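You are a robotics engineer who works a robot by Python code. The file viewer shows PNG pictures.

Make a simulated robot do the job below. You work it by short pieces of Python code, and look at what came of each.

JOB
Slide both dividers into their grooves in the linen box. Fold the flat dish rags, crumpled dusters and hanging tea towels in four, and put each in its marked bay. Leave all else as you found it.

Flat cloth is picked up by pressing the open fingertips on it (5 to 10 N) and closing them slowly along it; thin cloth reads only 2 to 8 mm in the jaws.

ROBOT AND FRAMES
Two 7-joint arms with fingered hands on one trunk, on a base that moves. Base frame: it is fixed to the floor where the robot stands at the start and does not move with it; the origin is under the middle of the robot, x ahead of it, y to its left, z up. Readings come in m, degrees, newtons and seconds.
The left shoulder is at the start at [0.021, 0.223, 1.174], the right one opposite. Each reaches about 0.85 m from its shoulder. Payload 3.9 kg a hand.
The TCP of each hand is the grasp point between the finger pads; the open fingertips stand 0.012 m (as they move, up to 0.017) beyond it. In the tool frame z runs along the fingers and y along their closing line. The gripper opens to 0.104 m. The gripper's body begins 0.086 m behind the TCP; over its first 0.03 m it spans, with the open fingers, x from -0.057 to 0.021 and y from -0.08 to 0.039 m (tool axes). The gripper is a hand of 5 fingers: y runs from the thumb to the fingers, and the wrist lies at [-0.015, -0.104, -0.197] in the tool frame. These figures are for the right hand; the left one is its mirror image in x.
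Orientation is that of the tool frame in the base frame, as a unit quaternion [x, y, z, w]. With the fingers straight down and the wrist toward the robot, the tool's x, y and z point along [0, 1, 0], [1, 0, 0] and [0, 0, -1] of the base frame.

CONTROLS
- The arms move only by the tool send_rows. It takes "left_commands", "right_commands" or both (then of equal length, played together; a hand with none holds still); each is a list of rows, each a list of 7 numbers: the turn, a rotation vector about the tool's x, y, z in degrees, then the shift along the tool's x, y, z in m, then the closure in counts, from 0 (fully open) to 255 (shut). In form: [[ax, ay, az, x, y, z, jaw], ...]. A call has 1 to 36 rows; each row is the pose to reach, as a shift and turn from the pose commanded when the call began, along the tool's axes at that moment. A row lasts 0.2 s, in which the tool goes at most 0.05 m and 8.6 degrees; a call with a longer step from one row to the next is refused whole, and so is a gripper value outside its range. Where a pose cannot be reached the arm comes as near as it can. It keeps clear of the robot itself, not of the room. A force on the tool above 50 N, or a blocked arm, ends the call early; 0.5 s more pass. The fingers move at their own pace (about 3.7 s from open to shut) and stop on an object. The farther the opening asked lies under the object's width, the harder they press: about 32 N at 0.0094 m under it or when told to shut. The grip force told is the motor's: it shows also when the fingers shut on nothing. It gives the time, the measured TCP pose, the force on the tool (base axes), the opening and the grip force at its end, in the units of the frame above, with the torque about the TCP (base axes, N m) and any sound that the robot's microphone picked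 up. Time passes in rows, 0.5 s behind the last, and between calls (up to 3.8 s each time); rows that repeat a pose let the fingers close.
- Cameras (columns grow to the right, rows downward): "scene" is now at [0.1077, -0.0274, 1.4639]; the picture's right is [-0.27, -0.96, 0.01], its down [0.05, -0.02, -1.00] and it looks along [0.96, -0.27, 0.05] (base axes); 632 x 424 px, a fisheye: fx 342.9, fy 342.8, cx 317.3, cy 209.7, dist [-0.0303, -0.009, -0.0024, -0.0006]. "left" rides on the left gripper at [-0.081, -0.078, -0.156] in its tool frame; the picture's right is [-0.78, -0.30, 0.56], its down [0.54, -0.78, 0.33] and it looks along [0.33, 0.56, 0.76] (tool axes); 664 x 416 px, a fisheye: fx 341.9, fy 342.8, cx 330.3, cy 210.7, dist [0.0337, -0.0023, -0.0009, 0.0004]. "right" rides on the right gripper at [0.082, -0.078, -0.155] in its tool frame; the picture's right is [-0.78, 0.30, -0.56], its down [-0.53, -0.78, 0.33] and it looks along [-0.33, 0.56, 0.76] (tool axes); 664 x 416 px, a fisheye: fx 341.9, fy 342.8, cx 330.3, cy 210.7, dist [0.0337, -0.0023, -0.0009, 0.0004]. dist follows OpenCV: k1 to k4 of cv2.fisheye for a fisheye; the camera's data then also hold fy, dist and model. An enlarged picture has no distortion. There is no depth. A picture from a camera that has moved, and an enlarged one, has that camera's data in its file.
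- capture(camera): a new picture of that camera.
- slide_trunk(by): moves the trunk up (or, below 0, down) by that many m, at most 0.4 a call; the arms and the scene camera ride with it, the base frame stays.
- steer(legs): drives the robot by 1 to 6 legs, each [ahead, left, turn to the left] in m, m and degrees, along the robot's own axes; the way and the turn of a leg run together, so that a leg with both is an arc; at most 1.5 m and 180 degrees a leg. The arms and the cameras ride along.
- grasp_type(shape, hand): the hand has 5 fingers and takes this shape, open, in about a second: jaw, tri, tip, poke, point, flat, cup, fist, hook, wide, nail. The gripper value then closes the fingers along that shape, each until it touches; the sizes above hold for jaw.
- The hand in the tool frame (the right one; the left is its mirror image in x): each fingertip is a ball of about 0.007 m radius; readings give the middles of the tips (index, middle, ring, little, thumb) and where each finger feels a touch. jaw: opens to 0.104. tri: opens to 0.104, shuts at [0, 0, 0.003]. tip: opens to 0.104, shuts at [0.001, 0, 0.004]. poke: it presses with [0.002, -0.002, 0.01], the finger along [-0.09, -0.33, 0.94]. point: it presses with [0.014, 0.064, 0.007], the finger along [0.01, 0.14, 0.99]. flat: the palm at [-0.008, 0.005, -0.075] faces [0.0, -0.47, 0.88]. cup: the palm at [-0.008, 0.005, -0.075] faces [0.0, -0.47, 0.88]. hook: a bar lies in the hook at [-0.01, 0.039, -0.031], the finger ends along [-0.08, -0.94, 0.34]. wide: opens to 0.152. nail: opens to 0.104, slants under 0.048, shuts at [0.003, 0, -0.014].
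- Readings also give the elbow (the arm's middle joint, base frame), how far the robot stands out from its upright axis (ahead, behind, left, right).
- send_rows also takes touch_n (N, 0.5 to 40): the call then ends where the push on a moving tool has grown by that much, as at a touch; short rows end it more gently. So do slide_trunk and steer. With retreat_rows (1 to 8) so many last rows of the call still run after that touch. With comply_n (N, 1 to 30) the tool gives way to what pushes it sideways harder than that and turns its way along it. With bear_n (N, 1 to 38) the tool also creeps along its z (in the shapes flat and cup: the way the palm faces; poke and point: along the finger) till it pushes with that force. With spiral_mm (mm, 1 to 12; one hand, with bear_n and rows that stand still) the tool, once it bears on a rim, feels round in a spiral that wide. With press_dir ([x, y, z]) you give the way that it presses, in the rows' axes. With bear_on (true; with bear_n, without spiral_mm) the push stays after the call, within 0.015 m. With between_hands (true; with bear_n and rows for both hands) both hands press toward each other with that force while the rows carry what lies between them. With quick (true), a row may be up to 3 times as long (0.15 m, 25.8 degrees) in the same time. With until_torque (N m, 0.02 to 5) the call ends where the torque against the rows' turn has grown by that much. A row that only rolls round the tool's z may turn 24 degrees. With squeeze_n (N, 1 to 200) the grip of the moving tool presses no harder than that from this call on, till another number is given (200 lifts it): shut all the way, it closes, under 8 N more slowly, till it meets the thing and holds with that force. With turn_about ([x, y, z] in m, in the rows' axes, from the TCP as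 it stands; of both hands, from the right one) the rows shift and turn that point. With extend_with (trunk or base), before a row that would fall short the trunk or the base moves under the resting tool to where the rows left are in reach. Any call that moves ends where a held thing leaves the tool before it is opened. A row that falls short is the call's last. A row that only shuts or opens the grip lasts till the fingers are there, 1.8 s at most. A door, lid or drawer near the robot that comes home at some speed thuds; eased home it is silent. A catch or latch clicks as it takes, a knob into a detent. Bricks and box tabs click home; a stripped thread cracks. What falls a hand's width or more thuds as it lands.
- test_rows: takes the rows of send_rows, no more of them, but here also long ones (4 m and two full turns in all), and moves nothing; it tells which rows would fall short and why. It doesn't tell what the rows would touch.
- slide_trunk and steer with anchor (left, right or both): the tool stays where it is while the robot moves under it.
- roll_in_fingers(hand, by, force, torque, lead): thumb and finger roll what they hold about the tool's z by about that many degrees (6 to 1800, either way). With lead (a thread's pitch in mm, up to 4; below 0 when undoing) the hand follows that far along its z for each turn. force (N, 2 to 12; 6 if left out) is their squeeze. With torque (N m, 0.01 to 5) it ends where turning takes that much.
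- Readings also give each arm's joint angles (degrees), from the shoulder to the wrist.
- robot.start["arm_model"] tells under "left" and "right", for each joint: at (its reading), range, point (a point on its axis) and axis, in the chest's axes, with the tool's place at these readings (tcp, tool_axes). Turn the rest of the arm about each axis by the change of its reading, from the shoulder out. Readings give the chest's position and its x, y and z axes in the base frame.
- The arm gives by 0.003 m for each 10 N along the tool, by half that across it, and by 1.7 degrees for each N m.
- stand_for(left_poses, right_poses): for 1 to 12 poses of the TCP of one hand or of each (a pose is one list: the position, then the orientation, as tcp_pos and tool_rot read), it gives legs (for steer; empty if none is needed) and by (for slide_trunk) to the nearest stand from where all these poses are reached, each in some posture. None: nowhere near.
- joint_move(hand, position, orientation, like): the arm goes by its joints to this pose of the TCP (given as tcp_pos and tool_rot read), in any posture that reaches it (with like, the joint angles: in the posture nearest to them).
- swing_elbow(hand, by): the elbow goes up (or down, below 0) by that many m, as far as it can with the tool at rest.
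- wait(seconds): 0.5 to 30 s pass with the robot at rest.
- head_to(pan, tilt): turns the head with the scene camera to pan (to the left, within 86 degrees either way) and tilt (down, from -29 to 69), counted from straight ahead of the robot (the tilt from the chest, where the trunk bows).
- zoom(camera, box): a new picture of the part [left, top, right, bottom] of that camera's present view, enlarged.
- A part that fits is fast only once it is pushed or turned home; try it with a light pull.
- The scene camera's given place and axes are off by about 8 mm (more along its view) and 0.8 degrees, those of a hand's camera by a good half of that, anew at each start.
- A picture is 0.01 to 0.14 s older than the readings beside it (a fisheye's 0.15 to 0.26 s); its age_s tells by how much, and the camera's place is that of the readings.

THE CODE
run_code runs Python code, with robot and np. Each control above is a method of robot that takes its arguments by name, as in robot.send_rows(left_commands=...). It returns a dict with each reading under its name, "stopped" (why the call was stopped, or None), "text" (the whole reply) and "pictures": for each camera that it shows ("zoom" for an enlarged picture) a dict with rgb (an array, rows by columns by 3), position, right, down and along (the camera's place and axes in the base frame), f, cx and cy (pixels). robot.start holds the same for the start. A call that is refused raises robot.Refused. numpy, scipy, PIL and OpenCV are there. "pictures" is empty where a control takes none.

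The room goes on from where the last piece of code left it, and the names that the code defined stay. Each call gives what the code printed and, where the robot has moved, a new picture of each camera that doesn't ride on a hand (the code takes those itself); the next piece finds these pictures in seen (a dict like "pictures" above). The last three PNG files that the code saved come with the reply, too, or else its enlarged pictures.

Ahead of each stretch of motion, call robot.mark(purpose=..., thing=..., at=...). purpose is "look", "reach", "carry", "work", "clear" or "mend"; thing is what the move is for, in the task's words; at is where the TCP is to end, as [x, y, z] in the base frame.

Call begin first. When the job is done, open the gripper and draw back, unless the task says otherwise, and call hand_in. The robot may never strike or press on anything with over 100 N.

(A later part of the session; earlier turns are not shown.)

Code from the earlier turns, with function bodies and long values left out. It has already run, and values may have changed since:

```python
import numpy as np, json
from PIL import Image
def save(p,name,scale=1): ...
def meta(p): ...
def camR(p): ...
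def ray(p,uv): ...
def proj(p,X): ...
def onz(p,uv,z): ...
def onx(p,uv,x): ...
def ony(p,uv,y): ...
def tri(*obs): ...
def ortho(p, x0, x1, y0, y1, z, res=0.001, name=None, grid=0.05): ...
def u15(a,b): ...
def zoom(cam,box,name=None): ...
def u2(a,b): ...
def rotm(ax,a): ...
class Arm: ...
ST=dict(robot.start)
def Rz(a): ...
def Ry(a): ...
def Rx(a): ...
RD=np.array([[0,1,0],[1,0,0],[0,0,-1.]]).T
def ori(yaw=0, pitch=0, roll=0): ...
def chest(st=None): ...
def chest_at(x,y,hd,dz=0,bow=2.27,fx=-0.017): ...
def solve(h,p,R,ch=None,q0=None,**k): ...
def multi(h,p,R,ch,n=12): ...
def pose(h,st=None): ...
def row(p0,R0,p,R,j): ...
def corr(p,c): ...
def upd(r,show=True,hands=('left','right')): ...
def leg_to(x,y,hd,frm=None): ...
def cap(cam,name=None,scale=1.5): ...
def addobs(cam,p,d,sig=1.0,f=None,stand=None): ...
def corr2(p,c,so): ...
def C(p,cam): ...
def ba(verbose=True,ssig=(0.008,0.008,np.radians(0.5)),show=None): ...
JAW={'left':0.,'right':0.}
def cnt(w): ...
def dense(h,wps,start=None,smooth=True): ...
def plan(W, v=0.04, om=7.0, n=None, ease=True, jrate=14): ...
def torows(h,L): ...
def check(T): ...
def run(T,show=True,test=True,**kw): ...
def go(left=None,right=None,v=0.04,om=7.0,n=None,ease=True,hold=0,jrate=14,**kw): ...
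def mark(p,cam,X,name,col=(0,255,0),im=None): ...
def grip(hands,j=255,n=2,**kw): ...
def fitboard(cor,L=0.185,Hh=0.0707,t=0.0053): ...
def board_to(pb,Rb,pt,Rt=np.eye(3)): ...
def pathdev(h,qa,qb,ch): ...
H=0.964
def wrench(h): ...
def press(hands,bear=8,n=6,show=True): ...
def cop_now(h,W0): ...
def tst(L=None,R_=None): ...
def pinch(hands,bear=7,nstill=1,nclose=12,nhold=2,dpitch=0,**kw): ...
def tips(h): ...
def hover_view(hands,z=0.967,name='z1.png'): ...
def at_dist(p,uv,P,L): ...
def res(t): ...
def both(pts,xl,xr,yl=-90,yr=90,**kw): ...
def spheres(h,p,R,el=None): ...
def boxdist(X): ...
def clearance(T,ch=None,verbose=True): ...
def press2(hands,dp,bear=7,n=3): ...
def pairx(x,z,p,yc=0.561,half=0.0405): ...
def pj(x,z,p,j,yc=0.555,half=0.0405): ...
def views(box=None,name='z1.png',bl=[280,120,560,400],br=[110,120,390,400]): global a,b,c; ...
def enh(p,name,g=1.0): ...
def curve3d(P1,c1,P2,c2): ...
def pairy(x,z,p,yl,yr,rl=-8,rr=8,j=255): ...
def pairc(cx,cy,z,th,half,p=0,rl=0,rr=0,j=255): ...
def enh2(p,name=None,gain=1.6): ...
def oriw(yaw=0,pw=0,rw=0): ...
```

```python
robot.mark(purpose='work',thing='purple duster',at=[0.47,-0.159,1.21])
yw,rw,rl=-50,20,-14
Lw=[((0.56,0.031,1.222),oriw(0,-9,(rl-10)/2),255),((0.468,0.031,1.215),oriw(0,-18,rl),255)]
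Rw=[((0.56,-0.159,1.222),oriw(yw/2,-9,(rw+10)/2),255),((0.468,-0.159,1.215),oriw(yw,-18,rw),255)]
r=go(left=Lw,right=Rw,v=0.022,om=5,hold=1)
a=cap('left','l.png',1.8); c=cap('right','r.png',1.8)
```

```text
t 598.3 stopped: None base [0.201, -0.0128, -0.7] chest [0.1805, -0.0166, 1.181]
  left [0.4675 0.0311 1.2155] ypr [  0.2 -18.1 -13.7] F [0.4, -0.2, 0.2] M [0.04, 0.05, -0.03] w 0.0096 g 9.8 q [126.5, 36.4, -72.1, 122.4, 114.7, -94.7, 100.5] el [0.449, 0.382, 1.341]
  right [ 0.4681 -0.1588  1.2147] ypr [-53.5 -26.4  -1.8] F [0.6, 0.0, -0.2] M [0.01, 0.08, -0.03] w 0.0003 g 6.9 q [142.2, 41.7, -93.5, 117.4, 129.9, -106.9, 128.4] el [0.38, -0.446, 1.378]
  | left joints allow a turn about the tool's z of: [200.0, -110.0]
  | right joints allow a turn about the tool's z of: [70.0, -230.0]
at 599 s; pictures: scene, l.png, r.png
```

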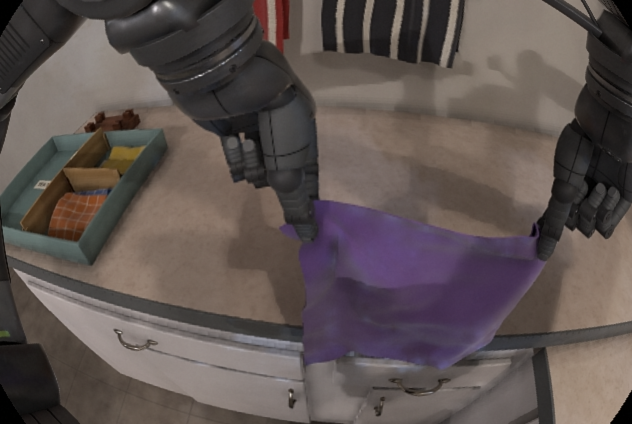

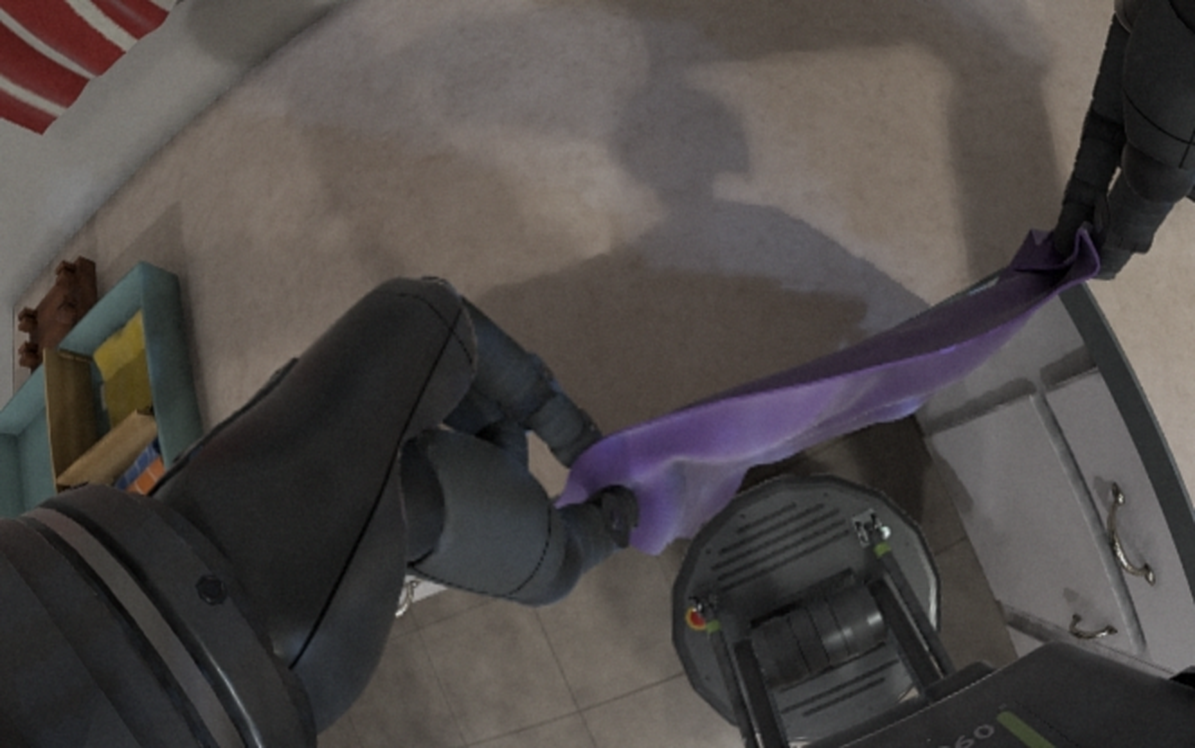

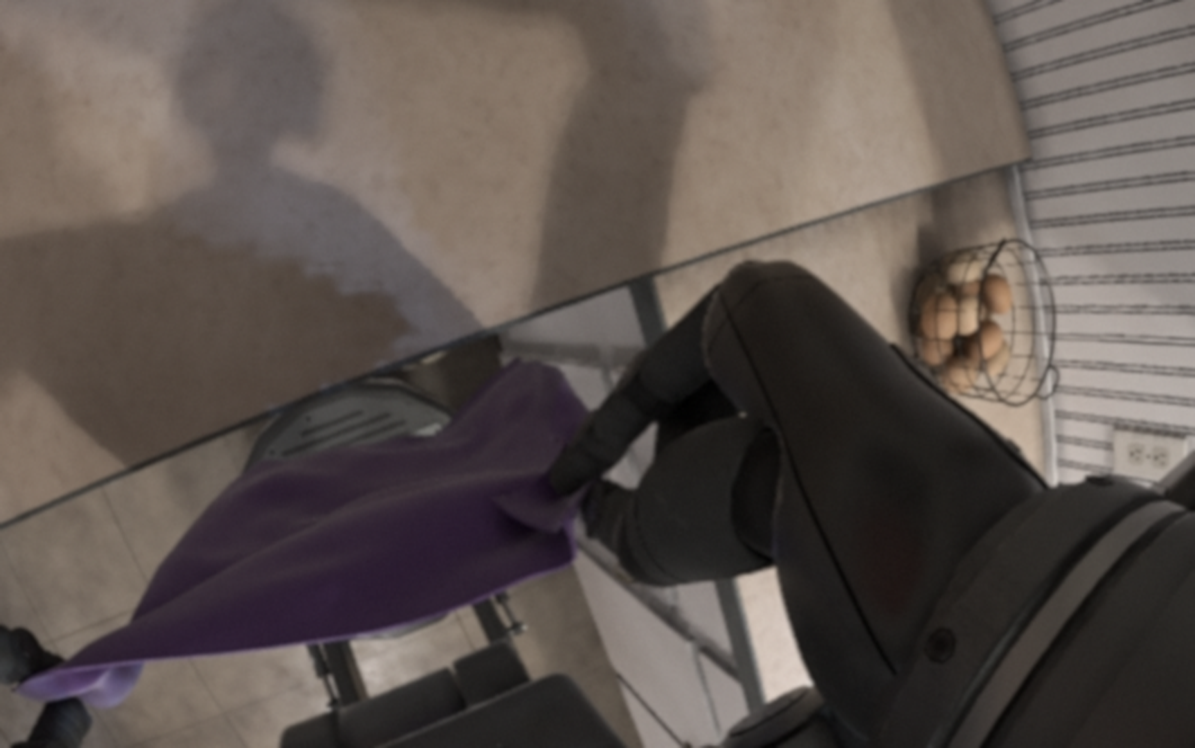

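```python
P=[(0.472,1.12,-21),(0.490,1.052,-23),(0.53,1.018,-23),(0.60,1.016,-20),(0.70,1.018,-20),(0.768,1.018,-20)]
Lw=[((x,0.031,z),oriw(0,p,-14),255) for x,z,p in P]
Rw=[((x,-0.160,z),oriw(-50,p,20),255) for x,z,p in P]
T=plan({'left':Lw,'right':Rw},0.02,5); clearance(T)
robot.mark(purpose='work',thing='purple duster',at=[0.768,-0.16,1.018])
r=run(T)
a=cap('left','l.png',1.8); c=cap('right','r.png',1.8); b=zoom('scene',[270,110,520,340],'b.png')
```

```text
rows 26 hands 0.076 (row 0, spheres 11/10) box 0.155 (row 19) top 0.053 wall 0.272 ik 0.0000
t 605.9 stopped: None base [0.201, -0.0128, -0.7] chest [0.1831, -0.0165, 1.1812]
  left [0.7691 0.0299 1.017 ] ypr [ -0.3 -19.9 -14. ] F [0.0, -0.4, -0.1] M [0.05, 0.0, -0.01] w 0.0096 g 9.9 q [98.2, 24.2, -90.9, 75.2, 88.0, -73.1, 59.2] el [0.53, 0.318, 1.213]
  right [ 0.7687 -0.1608  1.0176] ypr [-54.8 -27.6  -3.6] F [0.3, -0.2, -0.2] M [0.04, 0.05, -0.03] w 0.0003 g 6.9 q [108.8, 20.1, -110.1, 64.3, 101.0, -88.1, 93.0] el [0.518, -0.339, 1.265]
  | left joints allow a turn about the tool's z of: [90.0, -70.0]
  | right joints allow a turn about the tool's z of: [40.0, -140.0]
at 606 s; pictures: scene, l.png, r.png, b.png
```

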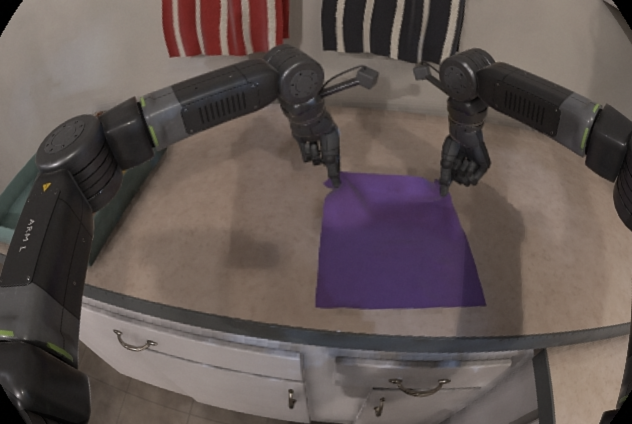

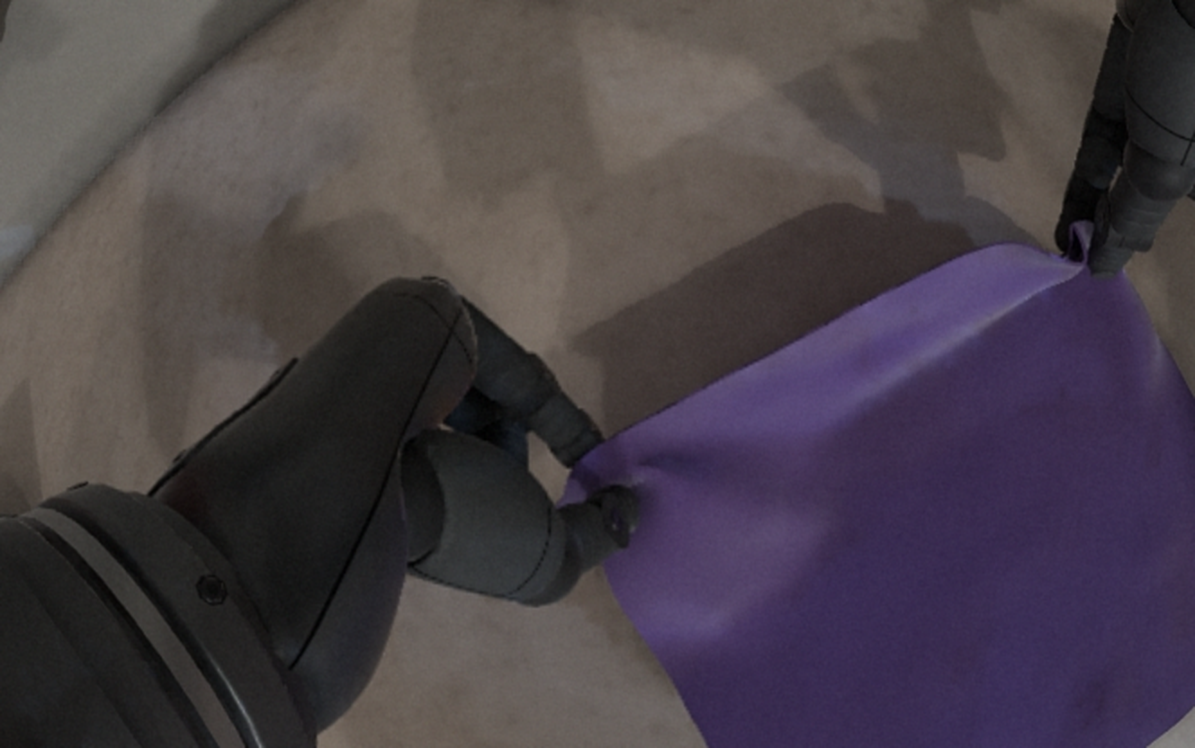

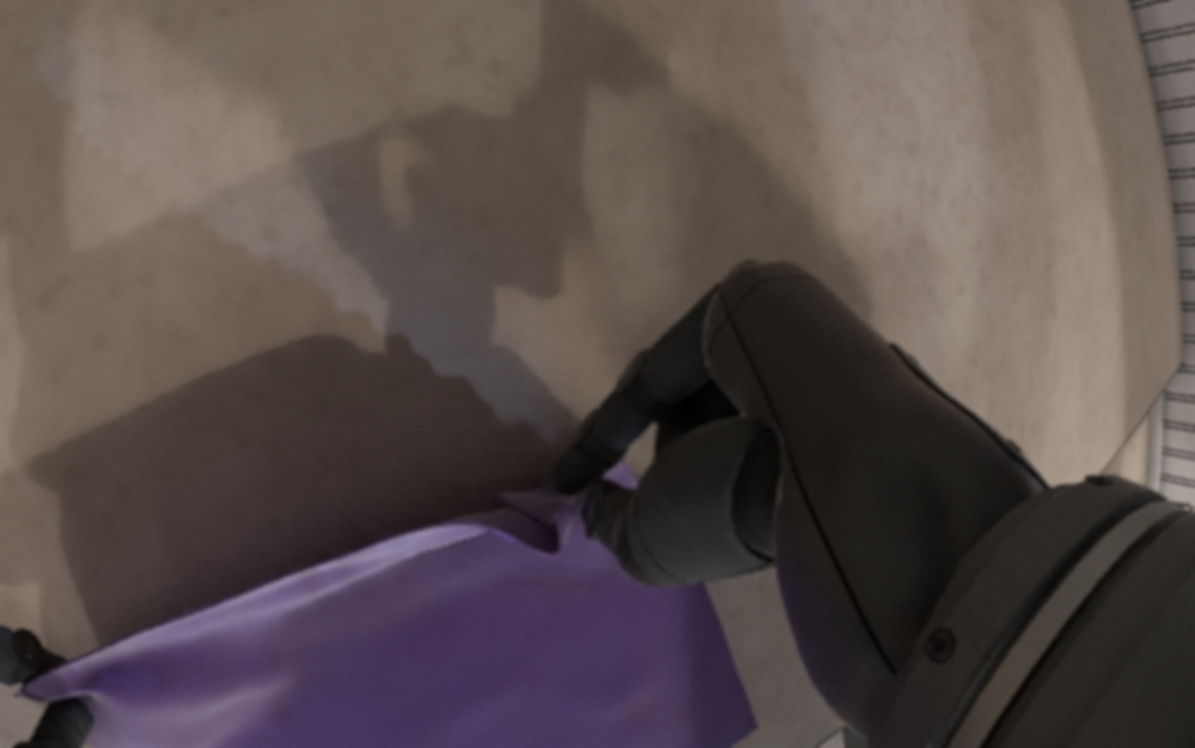

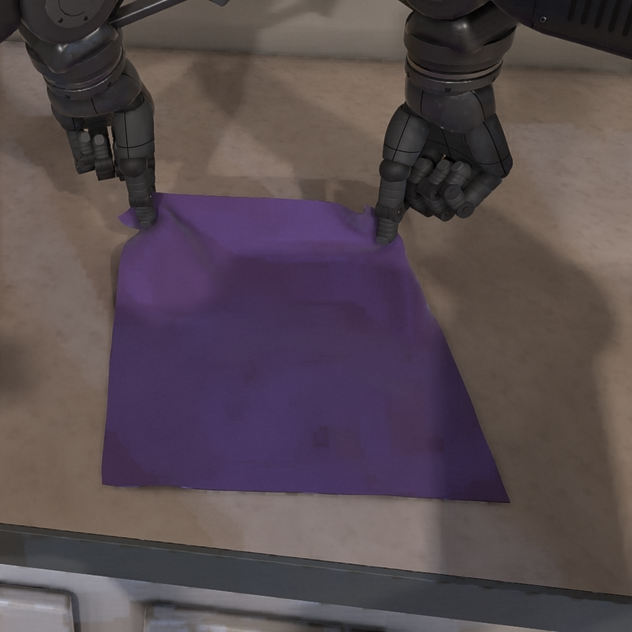

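```python
robot.mark(purpose='work',thing='purple duster',at=[0.772,-0.162,0.988])
r=go(left=[((0.772,0.031,0.988),oriw(0,-20,-14),255)],right=[((0.772,-0.163,0.988),oriw(-50,-18,16),255)],v=0.012,hold=0)
robot.mark(purpose='clear',thing='purple duster',at=[0.772,-0.163,1.03])
r=go(left=[((0.773,0.031,0.989),oriw(0,-20,-14),cnt(0.03)),((0.770,0.033,1.035),oriw(0,-16,-14),cnt(0.036))],right=[((0.773,-0.163,0.989),oriw(-50,-18,16),cnt(0.03)),((0.773,-0.165,1.035),oriw(-50,-14,16),cnt(0.036))],v=0.015,ease=False,squeeze_n=15)
print(ST['right_fingertips'],ST['left_fingertips'])
a=cap('left','l.png',1.5); c=cap('right','r.png',1.5); b=zoom('scene',[270,110,520,340],'b.png')
```

```text
t 608.0 stopped: None base [0.201, -0.0128, -0.7] chest [0.1831, -0.0164, 1.1812]
  left [0.7711 0.0307 0.9886] ypr [  0.2 -20.  -14. ] F [0.2, -0.4, 0.2] M [0.03, 0.02, -0.02] w 0.0096 g 10.3 q [95.4, 24.3, -91.6, 75.3, 85.8, -70.8, 59.9] el [0.531, 0.318, 1.198]
  right [ 0.7716 -0.1625  0.9887] ypr [-53.4 -23.8  -4.2] F [0.5, 0.1, 0.3] M [0.02, 0.08, -0.03] w 0.0003 g 6.8 q [106.9, 19.3, -111.8, 66.1, 96.8, -85.6, 94.4] el [0.522, -0.335, 1.254]
  | left joints allow a turn about the tool's z of: [90.0, -70.0]
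  | right joints allow a turn about the tool's z of: [40.0, -140.0]
t 611.9 stopped: None base [0.201, -0.0128, -0.7] chest [0.1825, -0.0164, 1.1819]
  left [0.7704 0.0332 1.0356] ypr [  0.1 -16.1 -14.1] F [0.4, -0.2, 0.2] M [0.03, 0.06, -0.03] w 0.0327 g 0.1 q [100.3, 26.0, -91.4, 78.9, 85.9, -71.7, 61.8] el [0.525, 0.327, 1.225]
  right [ 0.7731 -0.1651  1.035 ] ypr [-52.2 -21.   -1.1] F [0.4, -0.4, 0.1] M [0.06, 0.06, -0.03] w 0.0334 g 0.1 q [112.0, 20.7, -111.5, 69.3, 96.6, -86.6, 96.0] el [0.512, -0.343, 1.282]
  | left joints allow a turn about the tool's z of: [100.0, -80.0]
  | right joints allow a turn about the tool's z of: [50.0, -150.0]
[[-0.0002, 0.0258, 0.0037], [-0.0099, -0.0039, -0.0474], [-0.0248, -0.0065, -0.0562], [-0.0371, -0.0076, -0.0621], [0.0006, -0.026, 0.0029]] [[-0.0003, 0.0251, 0.005], [0.0086, -0.0047, -0.0468], [0.025, -0.0072, -0.0549], [0.0367, -0.0082, -0.0623], [0.0, -0.0262, 0.0028]]
at 612 s; pictures: scene, l.png, r.png, b.png
```

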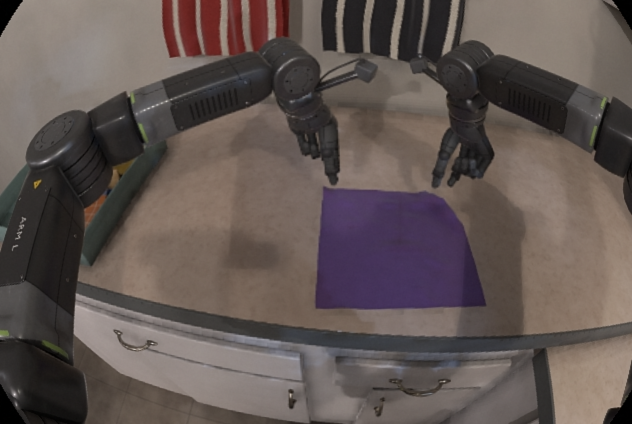

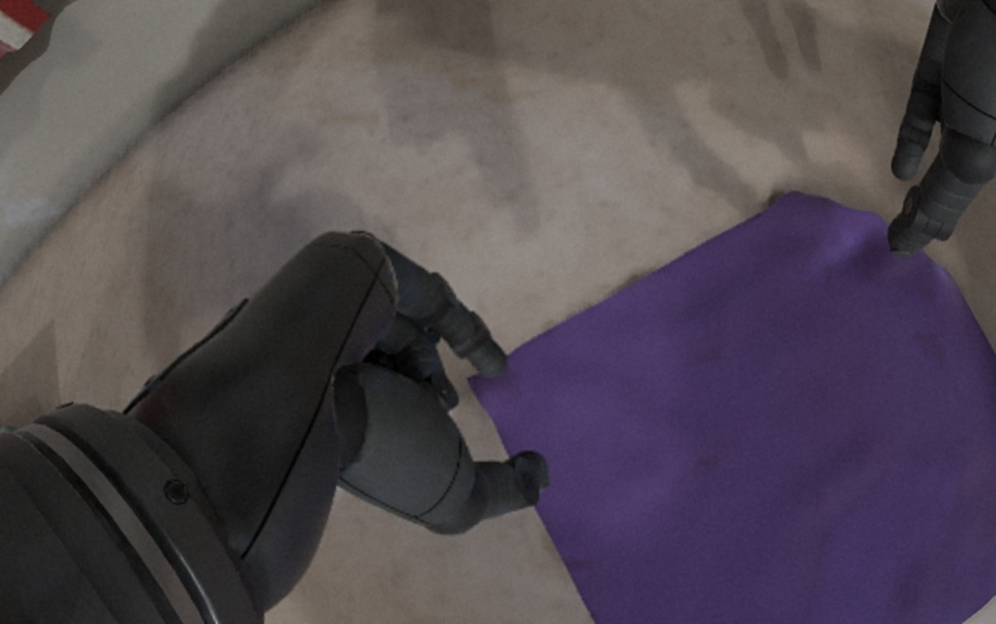

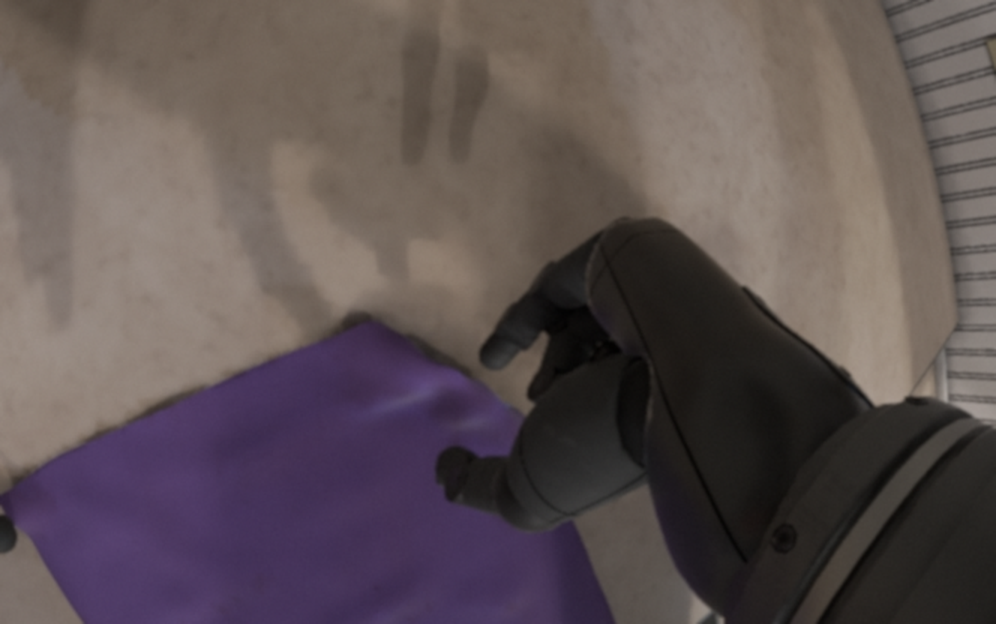

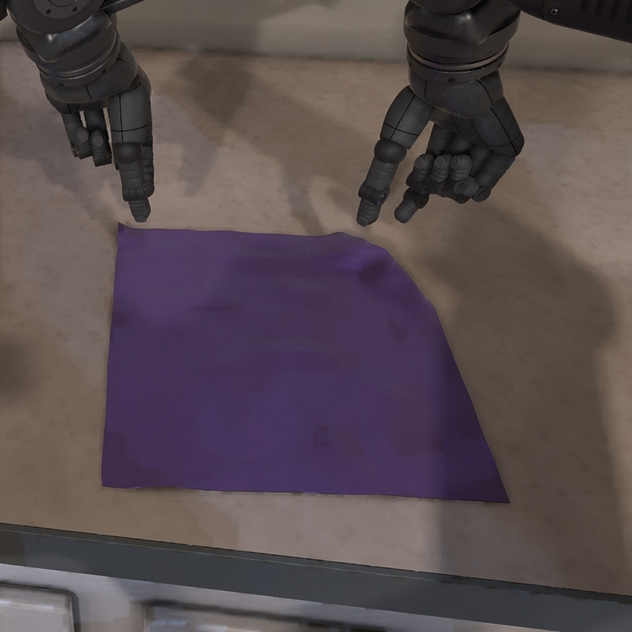

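```python
cb=C(b,'scene')
for n,uv in dict(FL=(119,226),NL=(103,486),NR=(510,501),R1=(436,310),F1=(345,233)).items(): print(n,onz(cb,uv,H+0.003))
```

```text
FL [0.808 0.056 0.967]
NL [0.5412 0.036  0.967 ]
NR [ 0.5625 -0.2278  0.967 ]
R1 [ 0.7319 -0.2142  0.967 ]
F1 [ 0.8218 -0.1511  0.967 ]
at 612 s; pictures: none, as the robot has not moved
```

```python
import types
for k,v in list(globals().items()):
    if k.startswith('_'): continue
    if isinstance(v,(list,tuple)) and 2<len(v)<12 and all(isinstance(e,tuple) and all(np.isscalar(x) for x in e) for e in v): print(k,v)
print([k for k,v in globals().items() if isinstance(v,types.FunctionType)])
import linecache
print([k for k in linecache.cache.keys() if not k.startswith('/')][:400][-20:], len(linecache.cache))
```

```text
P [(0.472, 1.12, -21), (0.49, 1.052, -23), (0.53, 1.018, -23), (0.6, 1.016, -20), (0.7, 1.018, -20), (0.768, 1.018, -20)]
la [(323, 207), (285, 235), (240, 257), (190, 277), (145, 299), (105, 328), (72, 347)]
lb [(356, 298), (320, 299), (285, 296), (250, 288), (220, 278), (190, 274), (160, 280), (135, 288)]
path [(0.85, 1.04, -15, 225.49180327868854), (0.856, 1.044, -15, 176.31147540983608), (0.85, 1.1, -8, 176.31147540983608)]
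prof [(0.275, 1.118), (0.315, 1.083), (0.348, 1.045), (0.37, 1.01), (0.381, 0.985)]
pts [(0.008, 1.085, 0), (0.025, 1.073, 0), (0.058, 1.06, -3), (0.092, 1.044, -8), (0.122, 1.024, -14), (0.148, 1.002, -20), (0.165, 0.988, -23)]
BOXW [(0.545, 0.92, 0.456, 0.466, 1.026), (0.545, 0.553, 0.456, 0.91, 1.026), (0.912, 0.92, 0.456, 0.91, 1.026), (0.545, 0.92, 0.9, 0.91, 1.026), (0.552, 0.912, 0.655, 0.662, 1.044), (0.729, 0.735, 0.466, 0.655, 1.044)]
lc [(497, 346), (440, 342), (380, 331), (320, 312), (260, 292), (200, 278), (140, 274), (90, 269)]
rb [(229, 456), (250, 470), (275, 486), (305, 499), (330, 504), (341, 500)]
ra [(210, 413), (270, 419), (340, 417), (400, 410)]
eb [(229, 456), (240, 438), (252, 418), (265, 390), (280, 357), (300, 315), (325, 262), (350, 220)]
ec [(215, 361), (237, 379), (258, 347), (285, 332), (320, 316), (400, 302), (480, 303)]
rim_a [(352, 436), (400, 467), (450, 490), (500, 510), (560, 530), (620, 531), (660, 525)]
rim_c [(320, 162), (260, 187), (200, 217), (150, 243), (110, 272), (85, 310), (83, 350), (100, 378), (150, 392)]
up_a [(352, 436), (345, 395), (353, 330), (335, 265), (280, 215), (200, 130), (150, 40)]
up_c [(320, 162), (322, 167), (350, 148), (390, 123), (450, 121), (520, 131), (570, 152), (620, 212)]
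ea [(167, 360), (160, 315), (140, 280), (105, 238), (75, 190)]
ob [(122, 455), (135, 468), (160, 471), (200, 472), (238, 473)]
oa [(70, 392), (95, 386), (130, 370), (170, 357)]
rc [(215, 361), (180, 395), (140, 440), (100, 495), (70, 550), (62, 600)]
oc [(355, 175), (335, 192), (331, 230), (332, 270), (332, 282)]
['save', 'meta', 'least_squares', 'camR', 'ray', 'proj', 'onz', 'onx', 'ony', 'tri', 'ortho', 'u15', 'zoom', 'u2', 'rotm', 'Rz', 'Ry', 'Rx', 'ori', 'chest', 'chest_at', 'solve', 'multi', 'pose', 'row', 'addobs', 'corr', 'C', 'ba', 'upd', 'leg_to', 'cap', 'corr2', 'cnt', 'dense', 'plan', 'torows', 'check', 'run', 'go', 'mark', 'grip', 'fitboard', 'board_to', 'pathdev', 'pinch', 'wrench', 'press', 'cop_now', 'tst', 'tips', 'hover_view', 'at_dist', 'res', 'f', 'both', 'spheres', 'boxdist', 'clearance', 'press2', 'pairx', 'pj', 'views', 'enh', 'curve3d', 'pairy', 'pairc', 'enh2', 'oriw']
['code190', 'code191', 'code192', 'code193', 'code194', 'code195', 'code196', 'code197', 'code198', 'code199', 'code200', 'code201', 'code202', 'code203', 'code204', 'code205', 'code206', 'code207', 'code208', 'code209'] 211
at 612 s; pictures: none, as the robot has not moved
```

```python
keys=sorted([k for k in linecache.cache if k.startswith('code')],key=lambda s:int(s[4:]))
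j=cnt(0.05)
RL=ori(-85.5,-0.4,6); RR=ori(94.5,-0.2)
GL=np.array([0.7985,-0.0775]); GR=np.array([0.572,-0.0945])
W={'left':[((0.785,0.02,1.045),ori(-22,-8,-8),j),((0.80,-0.04,1.04),ori(-62,-2,2),j),((*GL,1.012),RL,j),((*GL,0.987),RL,j)],
   'right':[((0.68,-0.185,1.05),ori(10,-6,8),j),((0.59,-0.125,1.04),ori(70,-1,2),j),((*GR,1.012),RR,j),((*GR,0.987),RR,j)]}
T=plan(W); o=clearance(T); print(tst(W['left'],W['right']))
assert o[:,0].min()>0.02
robot.mark(purpose='reach',thing='purple duster, centre line',at=[GR[0],GR[1],0.978])
r=run(T); hv=hover_view(['left','right'],z=0.967)
W0={h:wrench(h) for h in('left','right')}
robot.mark(purpose='work',thing='purple duster, first fold',at=[GR[0],GR[1],0.977])
press2(['left','right'],{'left':0,'right':0},bear=7,n=7)
```

```text
rows 25 hands 0.042 (row 3, spheres 11/11) box 0.171 (row 1) top 0.048 wall 0.275 ik 0.0000
every row is in reach
t 618.1 stopped: None base [0.201, -0.0128, -0.7] chest [0.1826, -0.0176, 1.1811]
  left [ 0.7982 -0.078   0.9866] ypr [-85.7  -0.4   5.7] F [0.0, -0.1, 0.2] M [0.01, -0.01, -0.02] w 0.0491 g 0.1 q [87.8, 6.4, -78.4, 49.9, 101.5, -65.5, -48.0] el [0.551, 0.218, 1.16]
  right [ 0.5723 -0.0954  0.9862] ypr [94.7 -0.  -0.3] F [0.0, -0.1, 0.1] M [0.0, 0.01, -0.03] w 0.0494 g 0.1 q [98.6, 46.1, -97.3, 113.8, 113.4, -54.0, -35.7] el [0.454, -0.466, 1.206]
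  | left joints allow a turn about the tool's z of: [20.0, -150.0]
  | right joints allow a turn about the tool's z of: [170.0, -160.0]
left tips on top [[0.8017, -0.1093], [0.7966, -0.0451]]
right tips on top [[0.5697, -0.0632], [0.5742, -0.1277]]
t 620.0 stopped: None base [0.201, -0.0128, -0.7] chest [0.1807, -0.0175, 1.1812]
  left [ 0.7997 -0.0779  0.9781] ypr [-85.6  -0.2   5.9] F [-0.3, -0.4, 7.1] M [0.03, 0.0, 0.03] w 0.0504 g 0.1 q [86.8, 5.9, -78.1, 48.7, 101.2, -64.9, -49.1] el [0.55, 0.216, 1.155]
  right [ 0.5721 -0.095   0.9782] ypr [94.8 -0.1 -0.3] F [-0.4, -0.9, 7.8] M [-0.09, 0.0, 0.02] w 0.0499 g 0.1 q [97.6, 45.9, -97.6, 113.5, 112.5, -53.4, -36.0] el [0.455, -0.465, 1.201]
  | left_mean force: [-0.2, -0.24, 3.78]
  | right_mean force: [0.03, -0.36, 4.47]
  | right_touch: [[0.003, 0.0346, 0.0119], -, -, -, -]
  | left joints allow a turn about the tool's z of: [20.0, -150.0]
  | right joints allow a turn about the tool's z of: [170.0, -160.0]
left F [-0.3 -0.3  6.9] cop [-0.0012 -0.003 ]
right F [-0.4 -0.8  7.7] cop [-0.0003 -0.0118]
at 620 s; pictures: scene, z1.png
```

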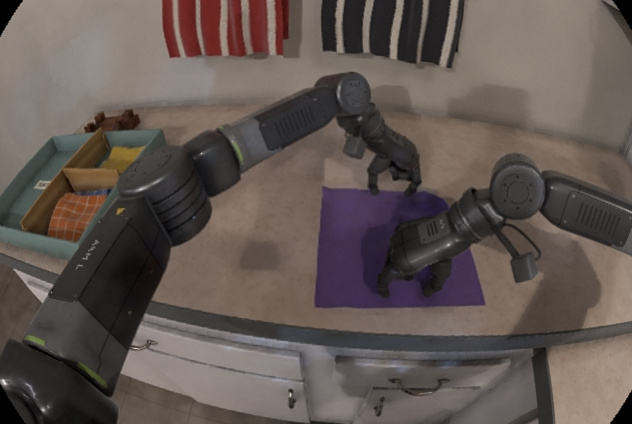

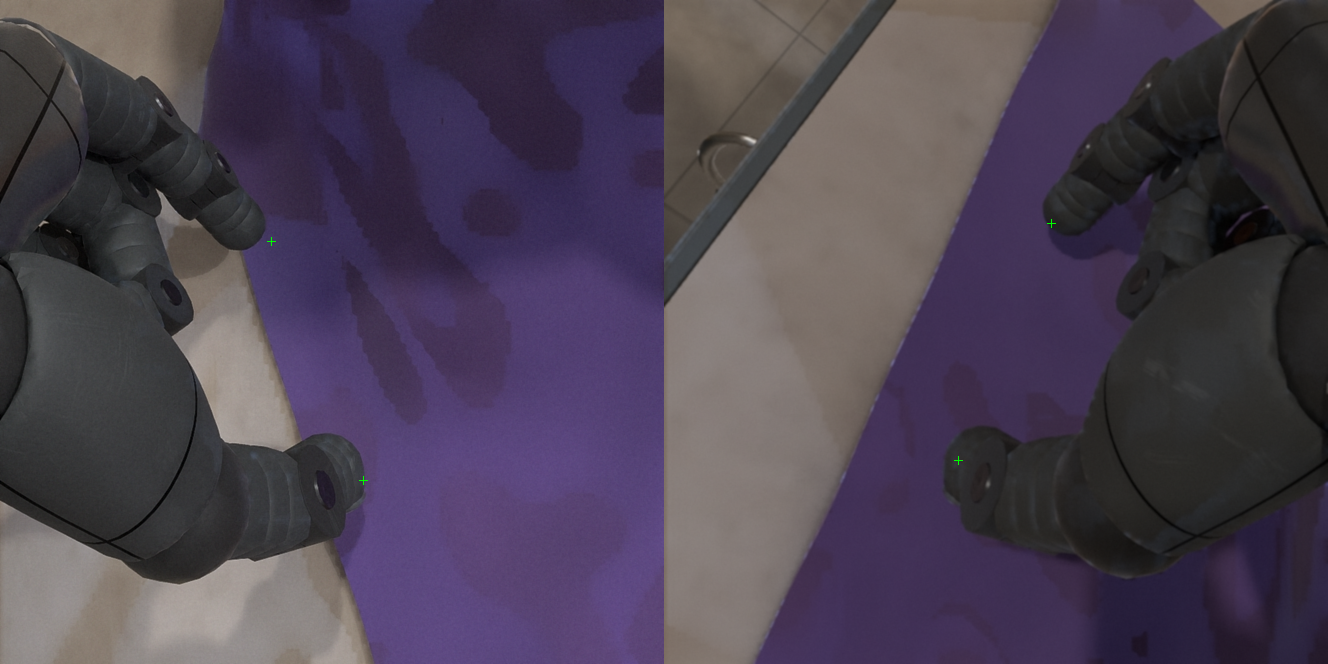

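```python
a=zoom('left',[260,100,660,416]); c=zoom('right',[10,100,410,416])
o1=ortho(C(a,'left'),0.52,0.86,-0.25,0.09,0.967,res=0.0005,name='o.png');o2=ortho(C(c,'right'),0.52,0.86,-0.25,0.09,0.967,res=0.0005,name='o2.png')
Image.fromarray(np.hstack([np.array(Image.open('o.png')),np.array(Image.open('o2.png'))])).save('o.png')
```

```text
at 620 s; pictures: o2.png, o.png
```

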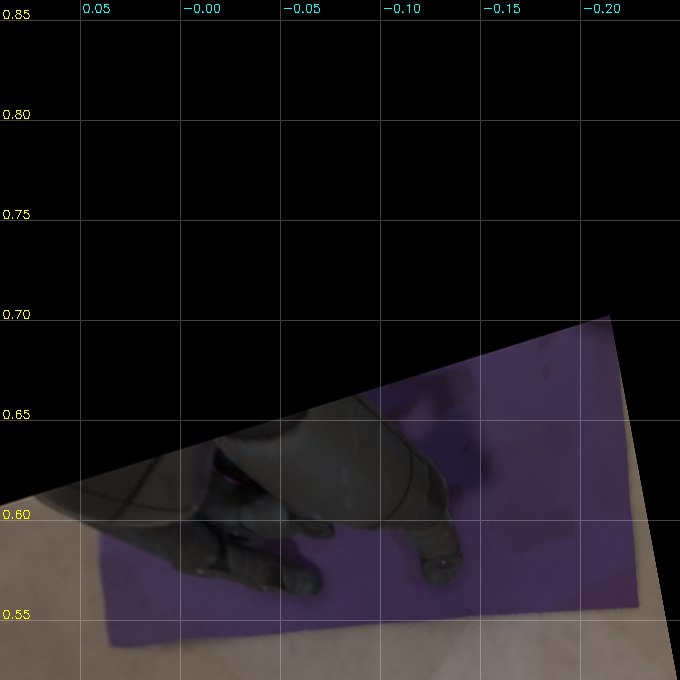

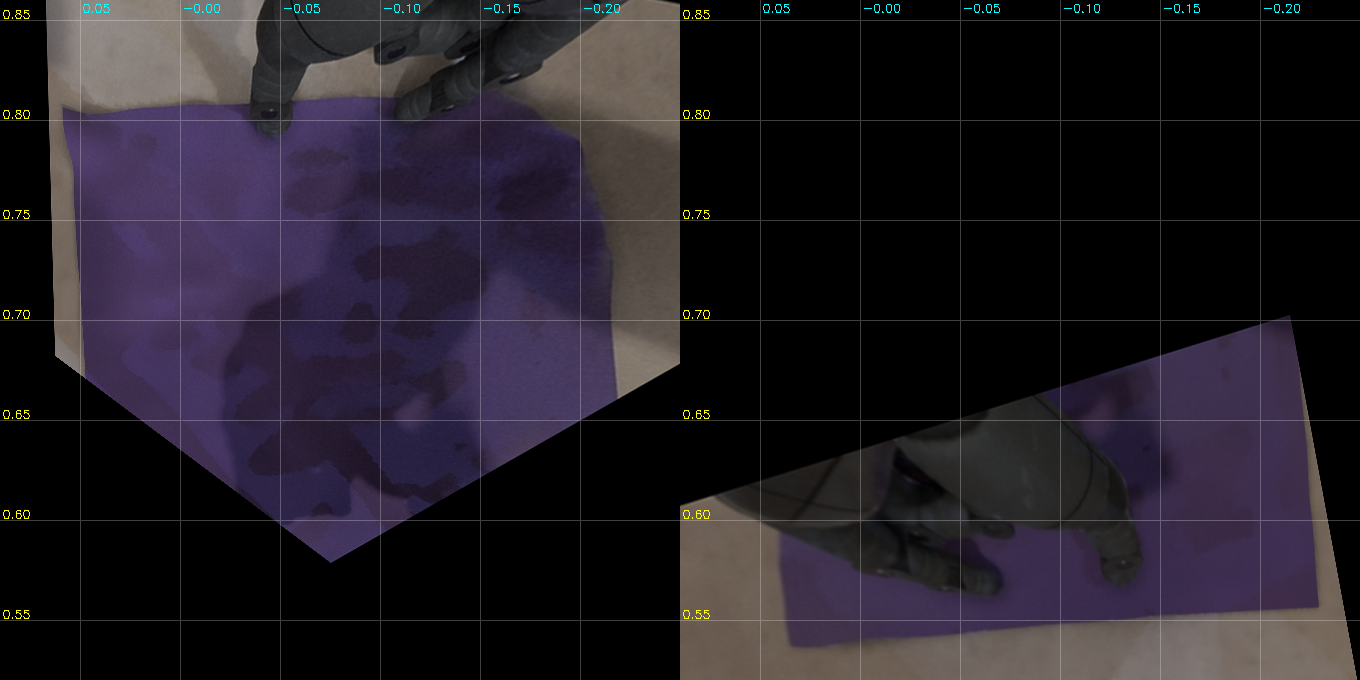

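```python
RL=ori(-86.5,-0.4,6)
robot.mark(purpose='reach',thing='purple duster, centre line',at=[0.788,-0.0795,0.978])
r=go(left=[((0.797,-0.078,0.986),RL),((0.7875,-0.0795,0.984),RL)],v=0.02,n=3)
W0['left']=wrench('left')
robot.mark(purpose='work',thing='purple duster, first fold',at=[0.788,-0.0795,0.977])
press2(['left','right'],{'left':0,'right':-0.25},bear=7,n=6)
```

```text
t 621.2 stopped: None base [0.201, -0.0128, -0.7] chest [0.182, -0.0175, 1.1812]
  left [ 0.7869 -0.0792  0.9788] ypr [-86.2  -0.4   5.9] F [-0.1, -0.2, 0.1] M [0.04, -0.02, 0.0] w 0.0503 g 0.0 q [86.5, 8.0, -78.4, 54.3, 100.2, -64.5, -46.0] el [0.55, 0.228, 1.153]
  | right_touch: [[0.0025, 0.0344, 0.0116], -, -, -, -]
  | left joints allow a turn about the tool's z of: [20.0, -150.0]
t 622.7 stopped: None base [0.201, -0.0128, -0.7] chest [0.1807, -0.0174, 1.1812]
  left [ 0.7877 -0.0796  0.9782] ypr [-86.3   0.1   6.1] F [-0.3, 0.0, 7.3] M [-0.18, 0.0, -0.04] w 0.0496 g 0.0 q [86.2, 7.9, -78.1, 53.8, 100.2, -64.3, -46.7] el [0.55, 0.227, 1.151]
  right [ 0.5724 -0.0948  0.9783] ypr [94.7 -0.3 -0.6] F [0.0, -1.2, 7.3] M [-0.07, -0.01, -0.03] w 0.0498 g 0.0 q [97.6, 45.8, -97.6, 113.5, 112.3, -53.5, -35.7] el [0.455, -0.464, 1.202]
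  | left_mean force: [-0.07, -0.14, 6.48]
  | left_touch: [[-0.0032, 0.0348, 0.0122], -, -, -, -]
  | right_mean force: [0.29, -0.89, 7.34]
  | right_touch: [[0.0031, 0.0353, 0.0121], -, -, -, -]
  | left joints allow a turn about the tool's z of: [20.0, -150.0]
  | right joints allow a turn about the tool's z of: [170.0, -160.0]
left F [-0.2  0.2  7.2] cop [-0.0047  0.0303]
right F [ 0.  -1.1  7.2] cop [-0.002  -0.0099]
at 623 s; pictures: scene
```

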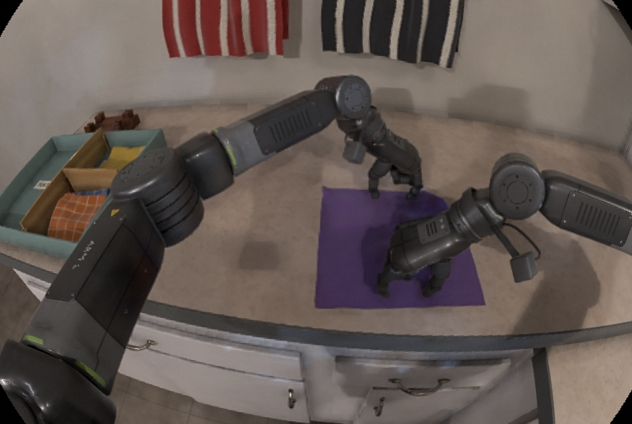

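```python
r=pinch(['left','right'],bear=7,nstill=2,nclose=10,nhold=2,dpitch={'left':0.6,'right':-0.2},squeeze_n=15)
ok=all(0.0015<ST[h+'_gripper_width']<0.014 for h in('left','right')) and not r['stopped']
if ok:
    pl_,pr_=pose('left')[0],pose('right')[0]; cc=(pl_+pr_)/2; hf=np.linalg.norm(pl_-pr_)/2+0.0005; print(cc,hf)
    def opp(cx,cy,z,th,half,p=0,rl=0,rr=0,j=255):
        e=np.array([np.cos(np.radians(th)),np.sin(np.radians(th)),0]); c0=np.array([cx,cy,z])
        return (c0+half*e,ori(th-90,p,rl),j),(c0-half*e,ori(th+90,-p,rr),j)
    P=[opp(cc[0]-0.002,cc[1],1.04,3.5,hf,0,6),opp(cc[0]-0.012,cc[1],1.125,0,hf,0,6)]
    W={'left':[p[0] for p in P],'right':[p[1] for p in P]}
    T=plan(W,v=0.028); o=clearance(T)
    for h in T: T[h]+=[T[h][-1]]
    r=run(T)
views([270,130,480,350],bl=[260,100,660,416],br=[10,100,410,416])
```

```text
t 629.3 stopped: None base [0.201, -0.0128, -0.7] chest [0.1808, -0.0172, 1.1812]
  left [ 0.7882 -0.0797  0.9772] ypr [-86.4   0.5   6.2] F [1.3, 0.2, 9.0] M [-0.03, 0.06, -0.03] w 0.01 g 14.5 q [85.8, 8.1, -77.7, 54.1, 99.9, -64.0, -46.9] el [0.549, 0.228, 1.149]
  right [ 0.5725 -0.0945  0.9771] ypr [94.7 -0.3 -0.6] F [0.5, 0.0, 8.7] M [0.03, 0.0, -0.04] w 0.0093 g 15.0 q [97.1, 45.9, -97.2, 113.7, 111.8, -53.4, -35.6] el [0.455, -0.465, 1.2]
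  | left_mean force: [-0.02, 0.05, 6.92]
  | right_mean force: [0.34, -0.27, 6.92]
  | left joints allow a turn about the tool's z of: [20.0, -150.0]
  | right joints allow a turn about the tool's z of: [170.0, -160.0]
left tips [-0.0022, 0.0082, 0.0017] [-0.0009, -0.0063, 0.0009]
right tips [0.0032, 0.0071, 0.0014] [0.0009, -0.0063, 0.0017]
[ 0.6804 -0.0871  0.9771] 0.10860358458441609
rows 7 hands 0.076 (row 4, spheres 11/6) box 0.213 (row 0) top 0.049 wall 0.298 ik 0.0000
t 631.3 stopped: None base [0.201, -0.0128, -0.7] chest [0.1827, -0.0176, 1.1809]
  left [ 0.7769 -0.0882  1.1198] ypr [-90.1  -0.7   5.7] F [0.3, -0.4, -0.3] M [0.04, 0.05, -0.04] w 0.0043 g 6.5 q [99.8, 3.2, -73.2, 46.1, 105.9, -78.4, -47.0] el [0.548, 0.201, 1.23]
  right [ 0.5606 -0.0874  1.1216] ypr [90.2  0.   0.3] F [0.1, -0.1, -0.4] M [0.04, 0.01, -0.03] w 0.0092 g 14.9 q [112.3, 44.6, -88.6, 111.7, 124.2, -65.0, -24.3] el [0.446, -0.459, 1.266]
  | left joints allow a turn about the tool's z of: [10.0, -150.0]
  | right joints allow a turn about the tool's z of: [220.0, -150.0]
at 632 s; pictures: scene, z1.png, b.png
```

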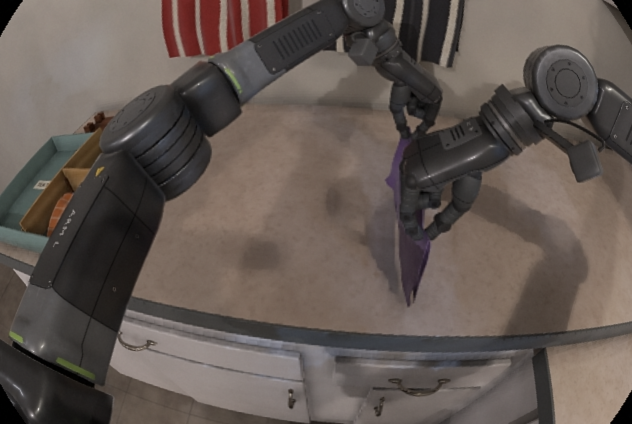

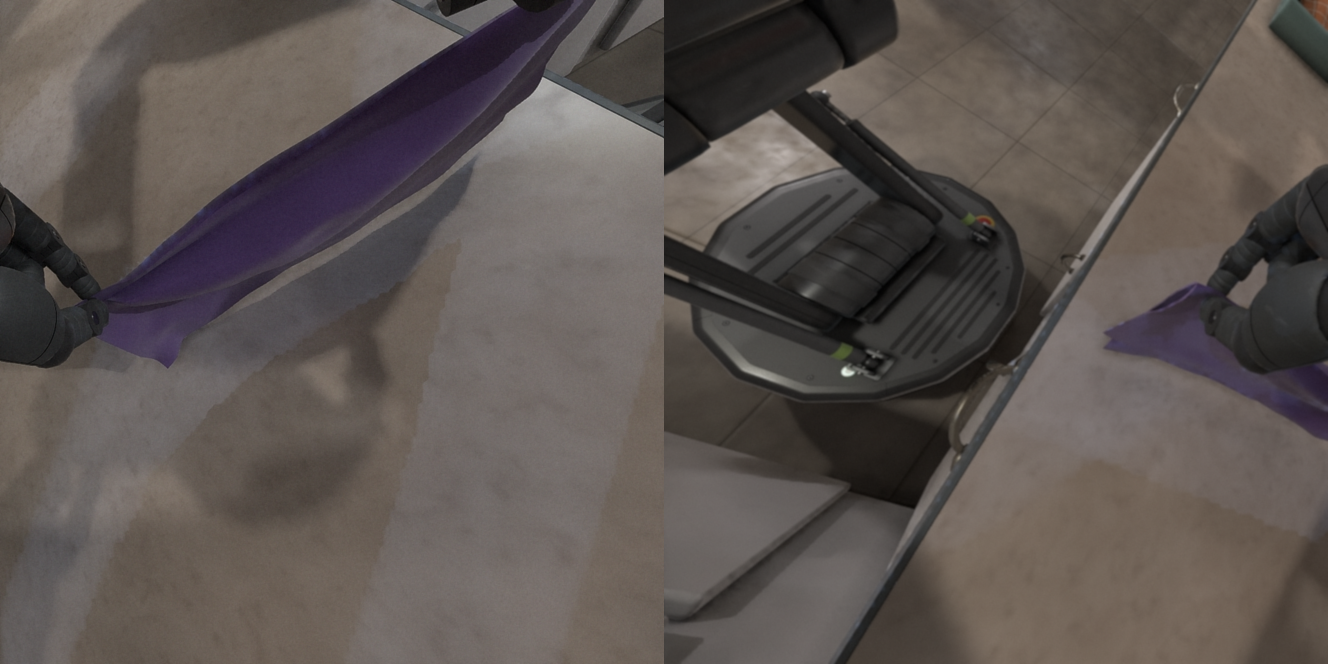

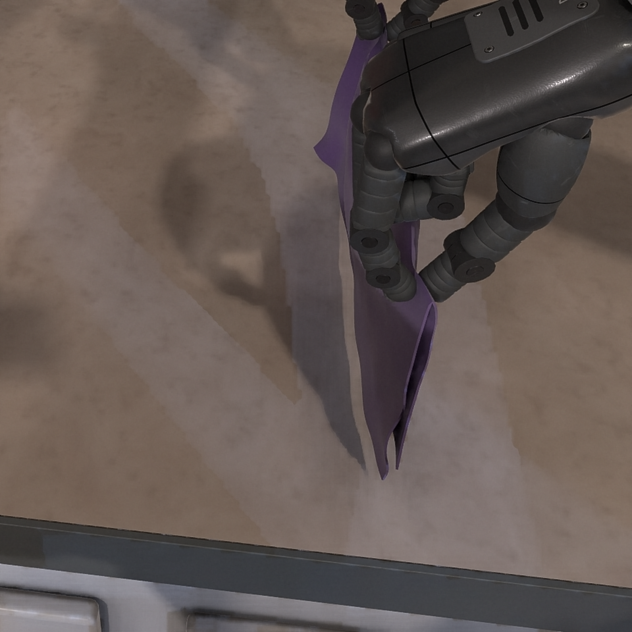

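```python
a=zoom('left',[270,200,420,310]); enh(a,'a.png'); c=zoom('right',[280,170,664,416]); enh(c,'c.png'); b=zoom('scene',[370,110,450,210]); enh(b,'b.png')
```

```text
at 634 s; pictures: a.png, c.png, b.png
```

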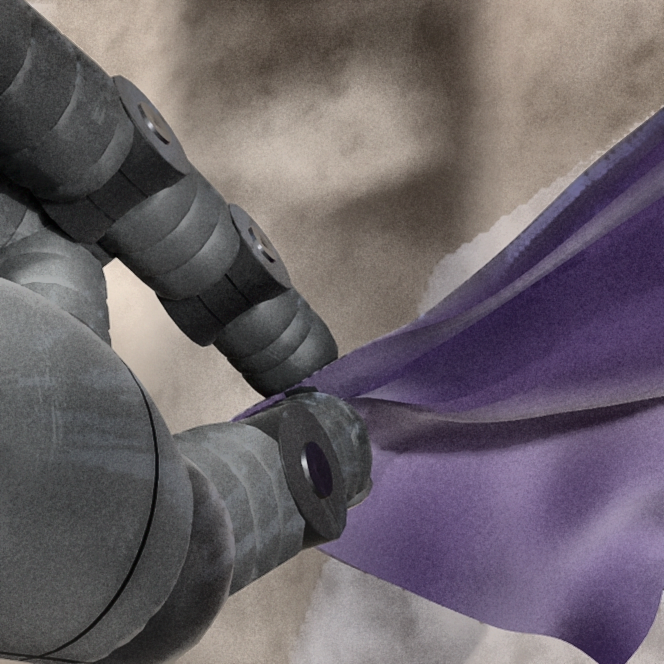

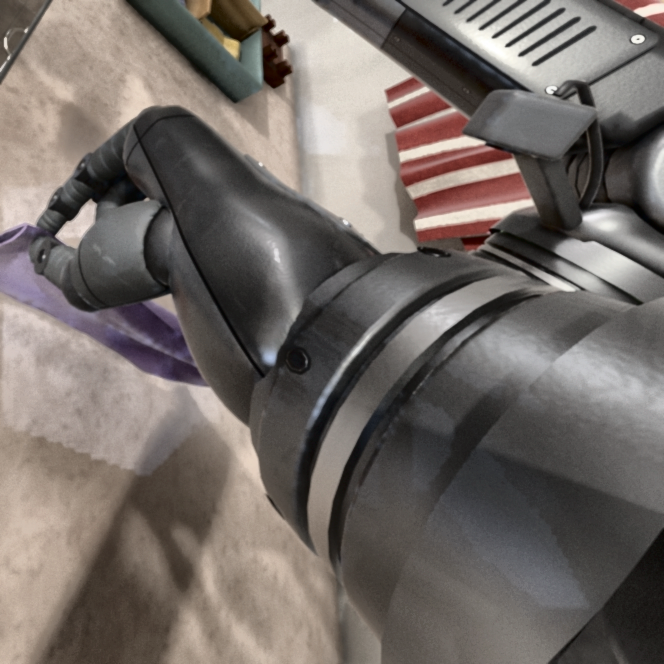

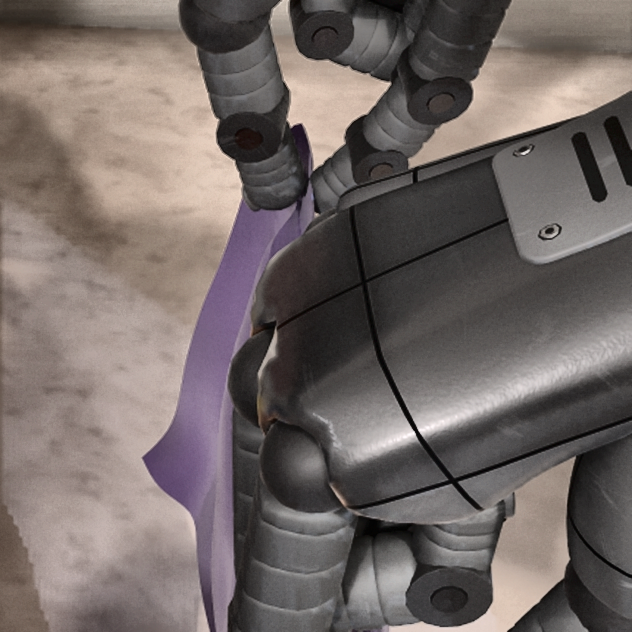

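```python
views([270,130,480,350],bl=[260,100,660,416],br=[10,100,410,416])
B=C(b,'scene');A=C(a,'left');Rr=C(c,'right')
print(tri((B,(314,149)),(A,(168,367))))
print(tri((B,(383,479)),(Rr,(1105-664,332))),tri((B,(398,469)),(Rr,(1105-664,347))))
a2=zoom('left',[300,130,600,330]); enh(a2,'a.png')
r=robot.wait(seconds=0.5) if False else None
print(ST['left_gripper_width'])
```

```text
(array([ 0.8027, -0.0626,  0.9982]), [0.0003, 0.0003])
(array([ 0.5389, -0.0976,  0.988 ]), [0.0032, 0.0032]) (array([ 0.5452, -0.1066,  0.9875]), [0.0042, 0.0042])
0.0043
at 634 s; pictures: z1.png, b.png, a.png
```

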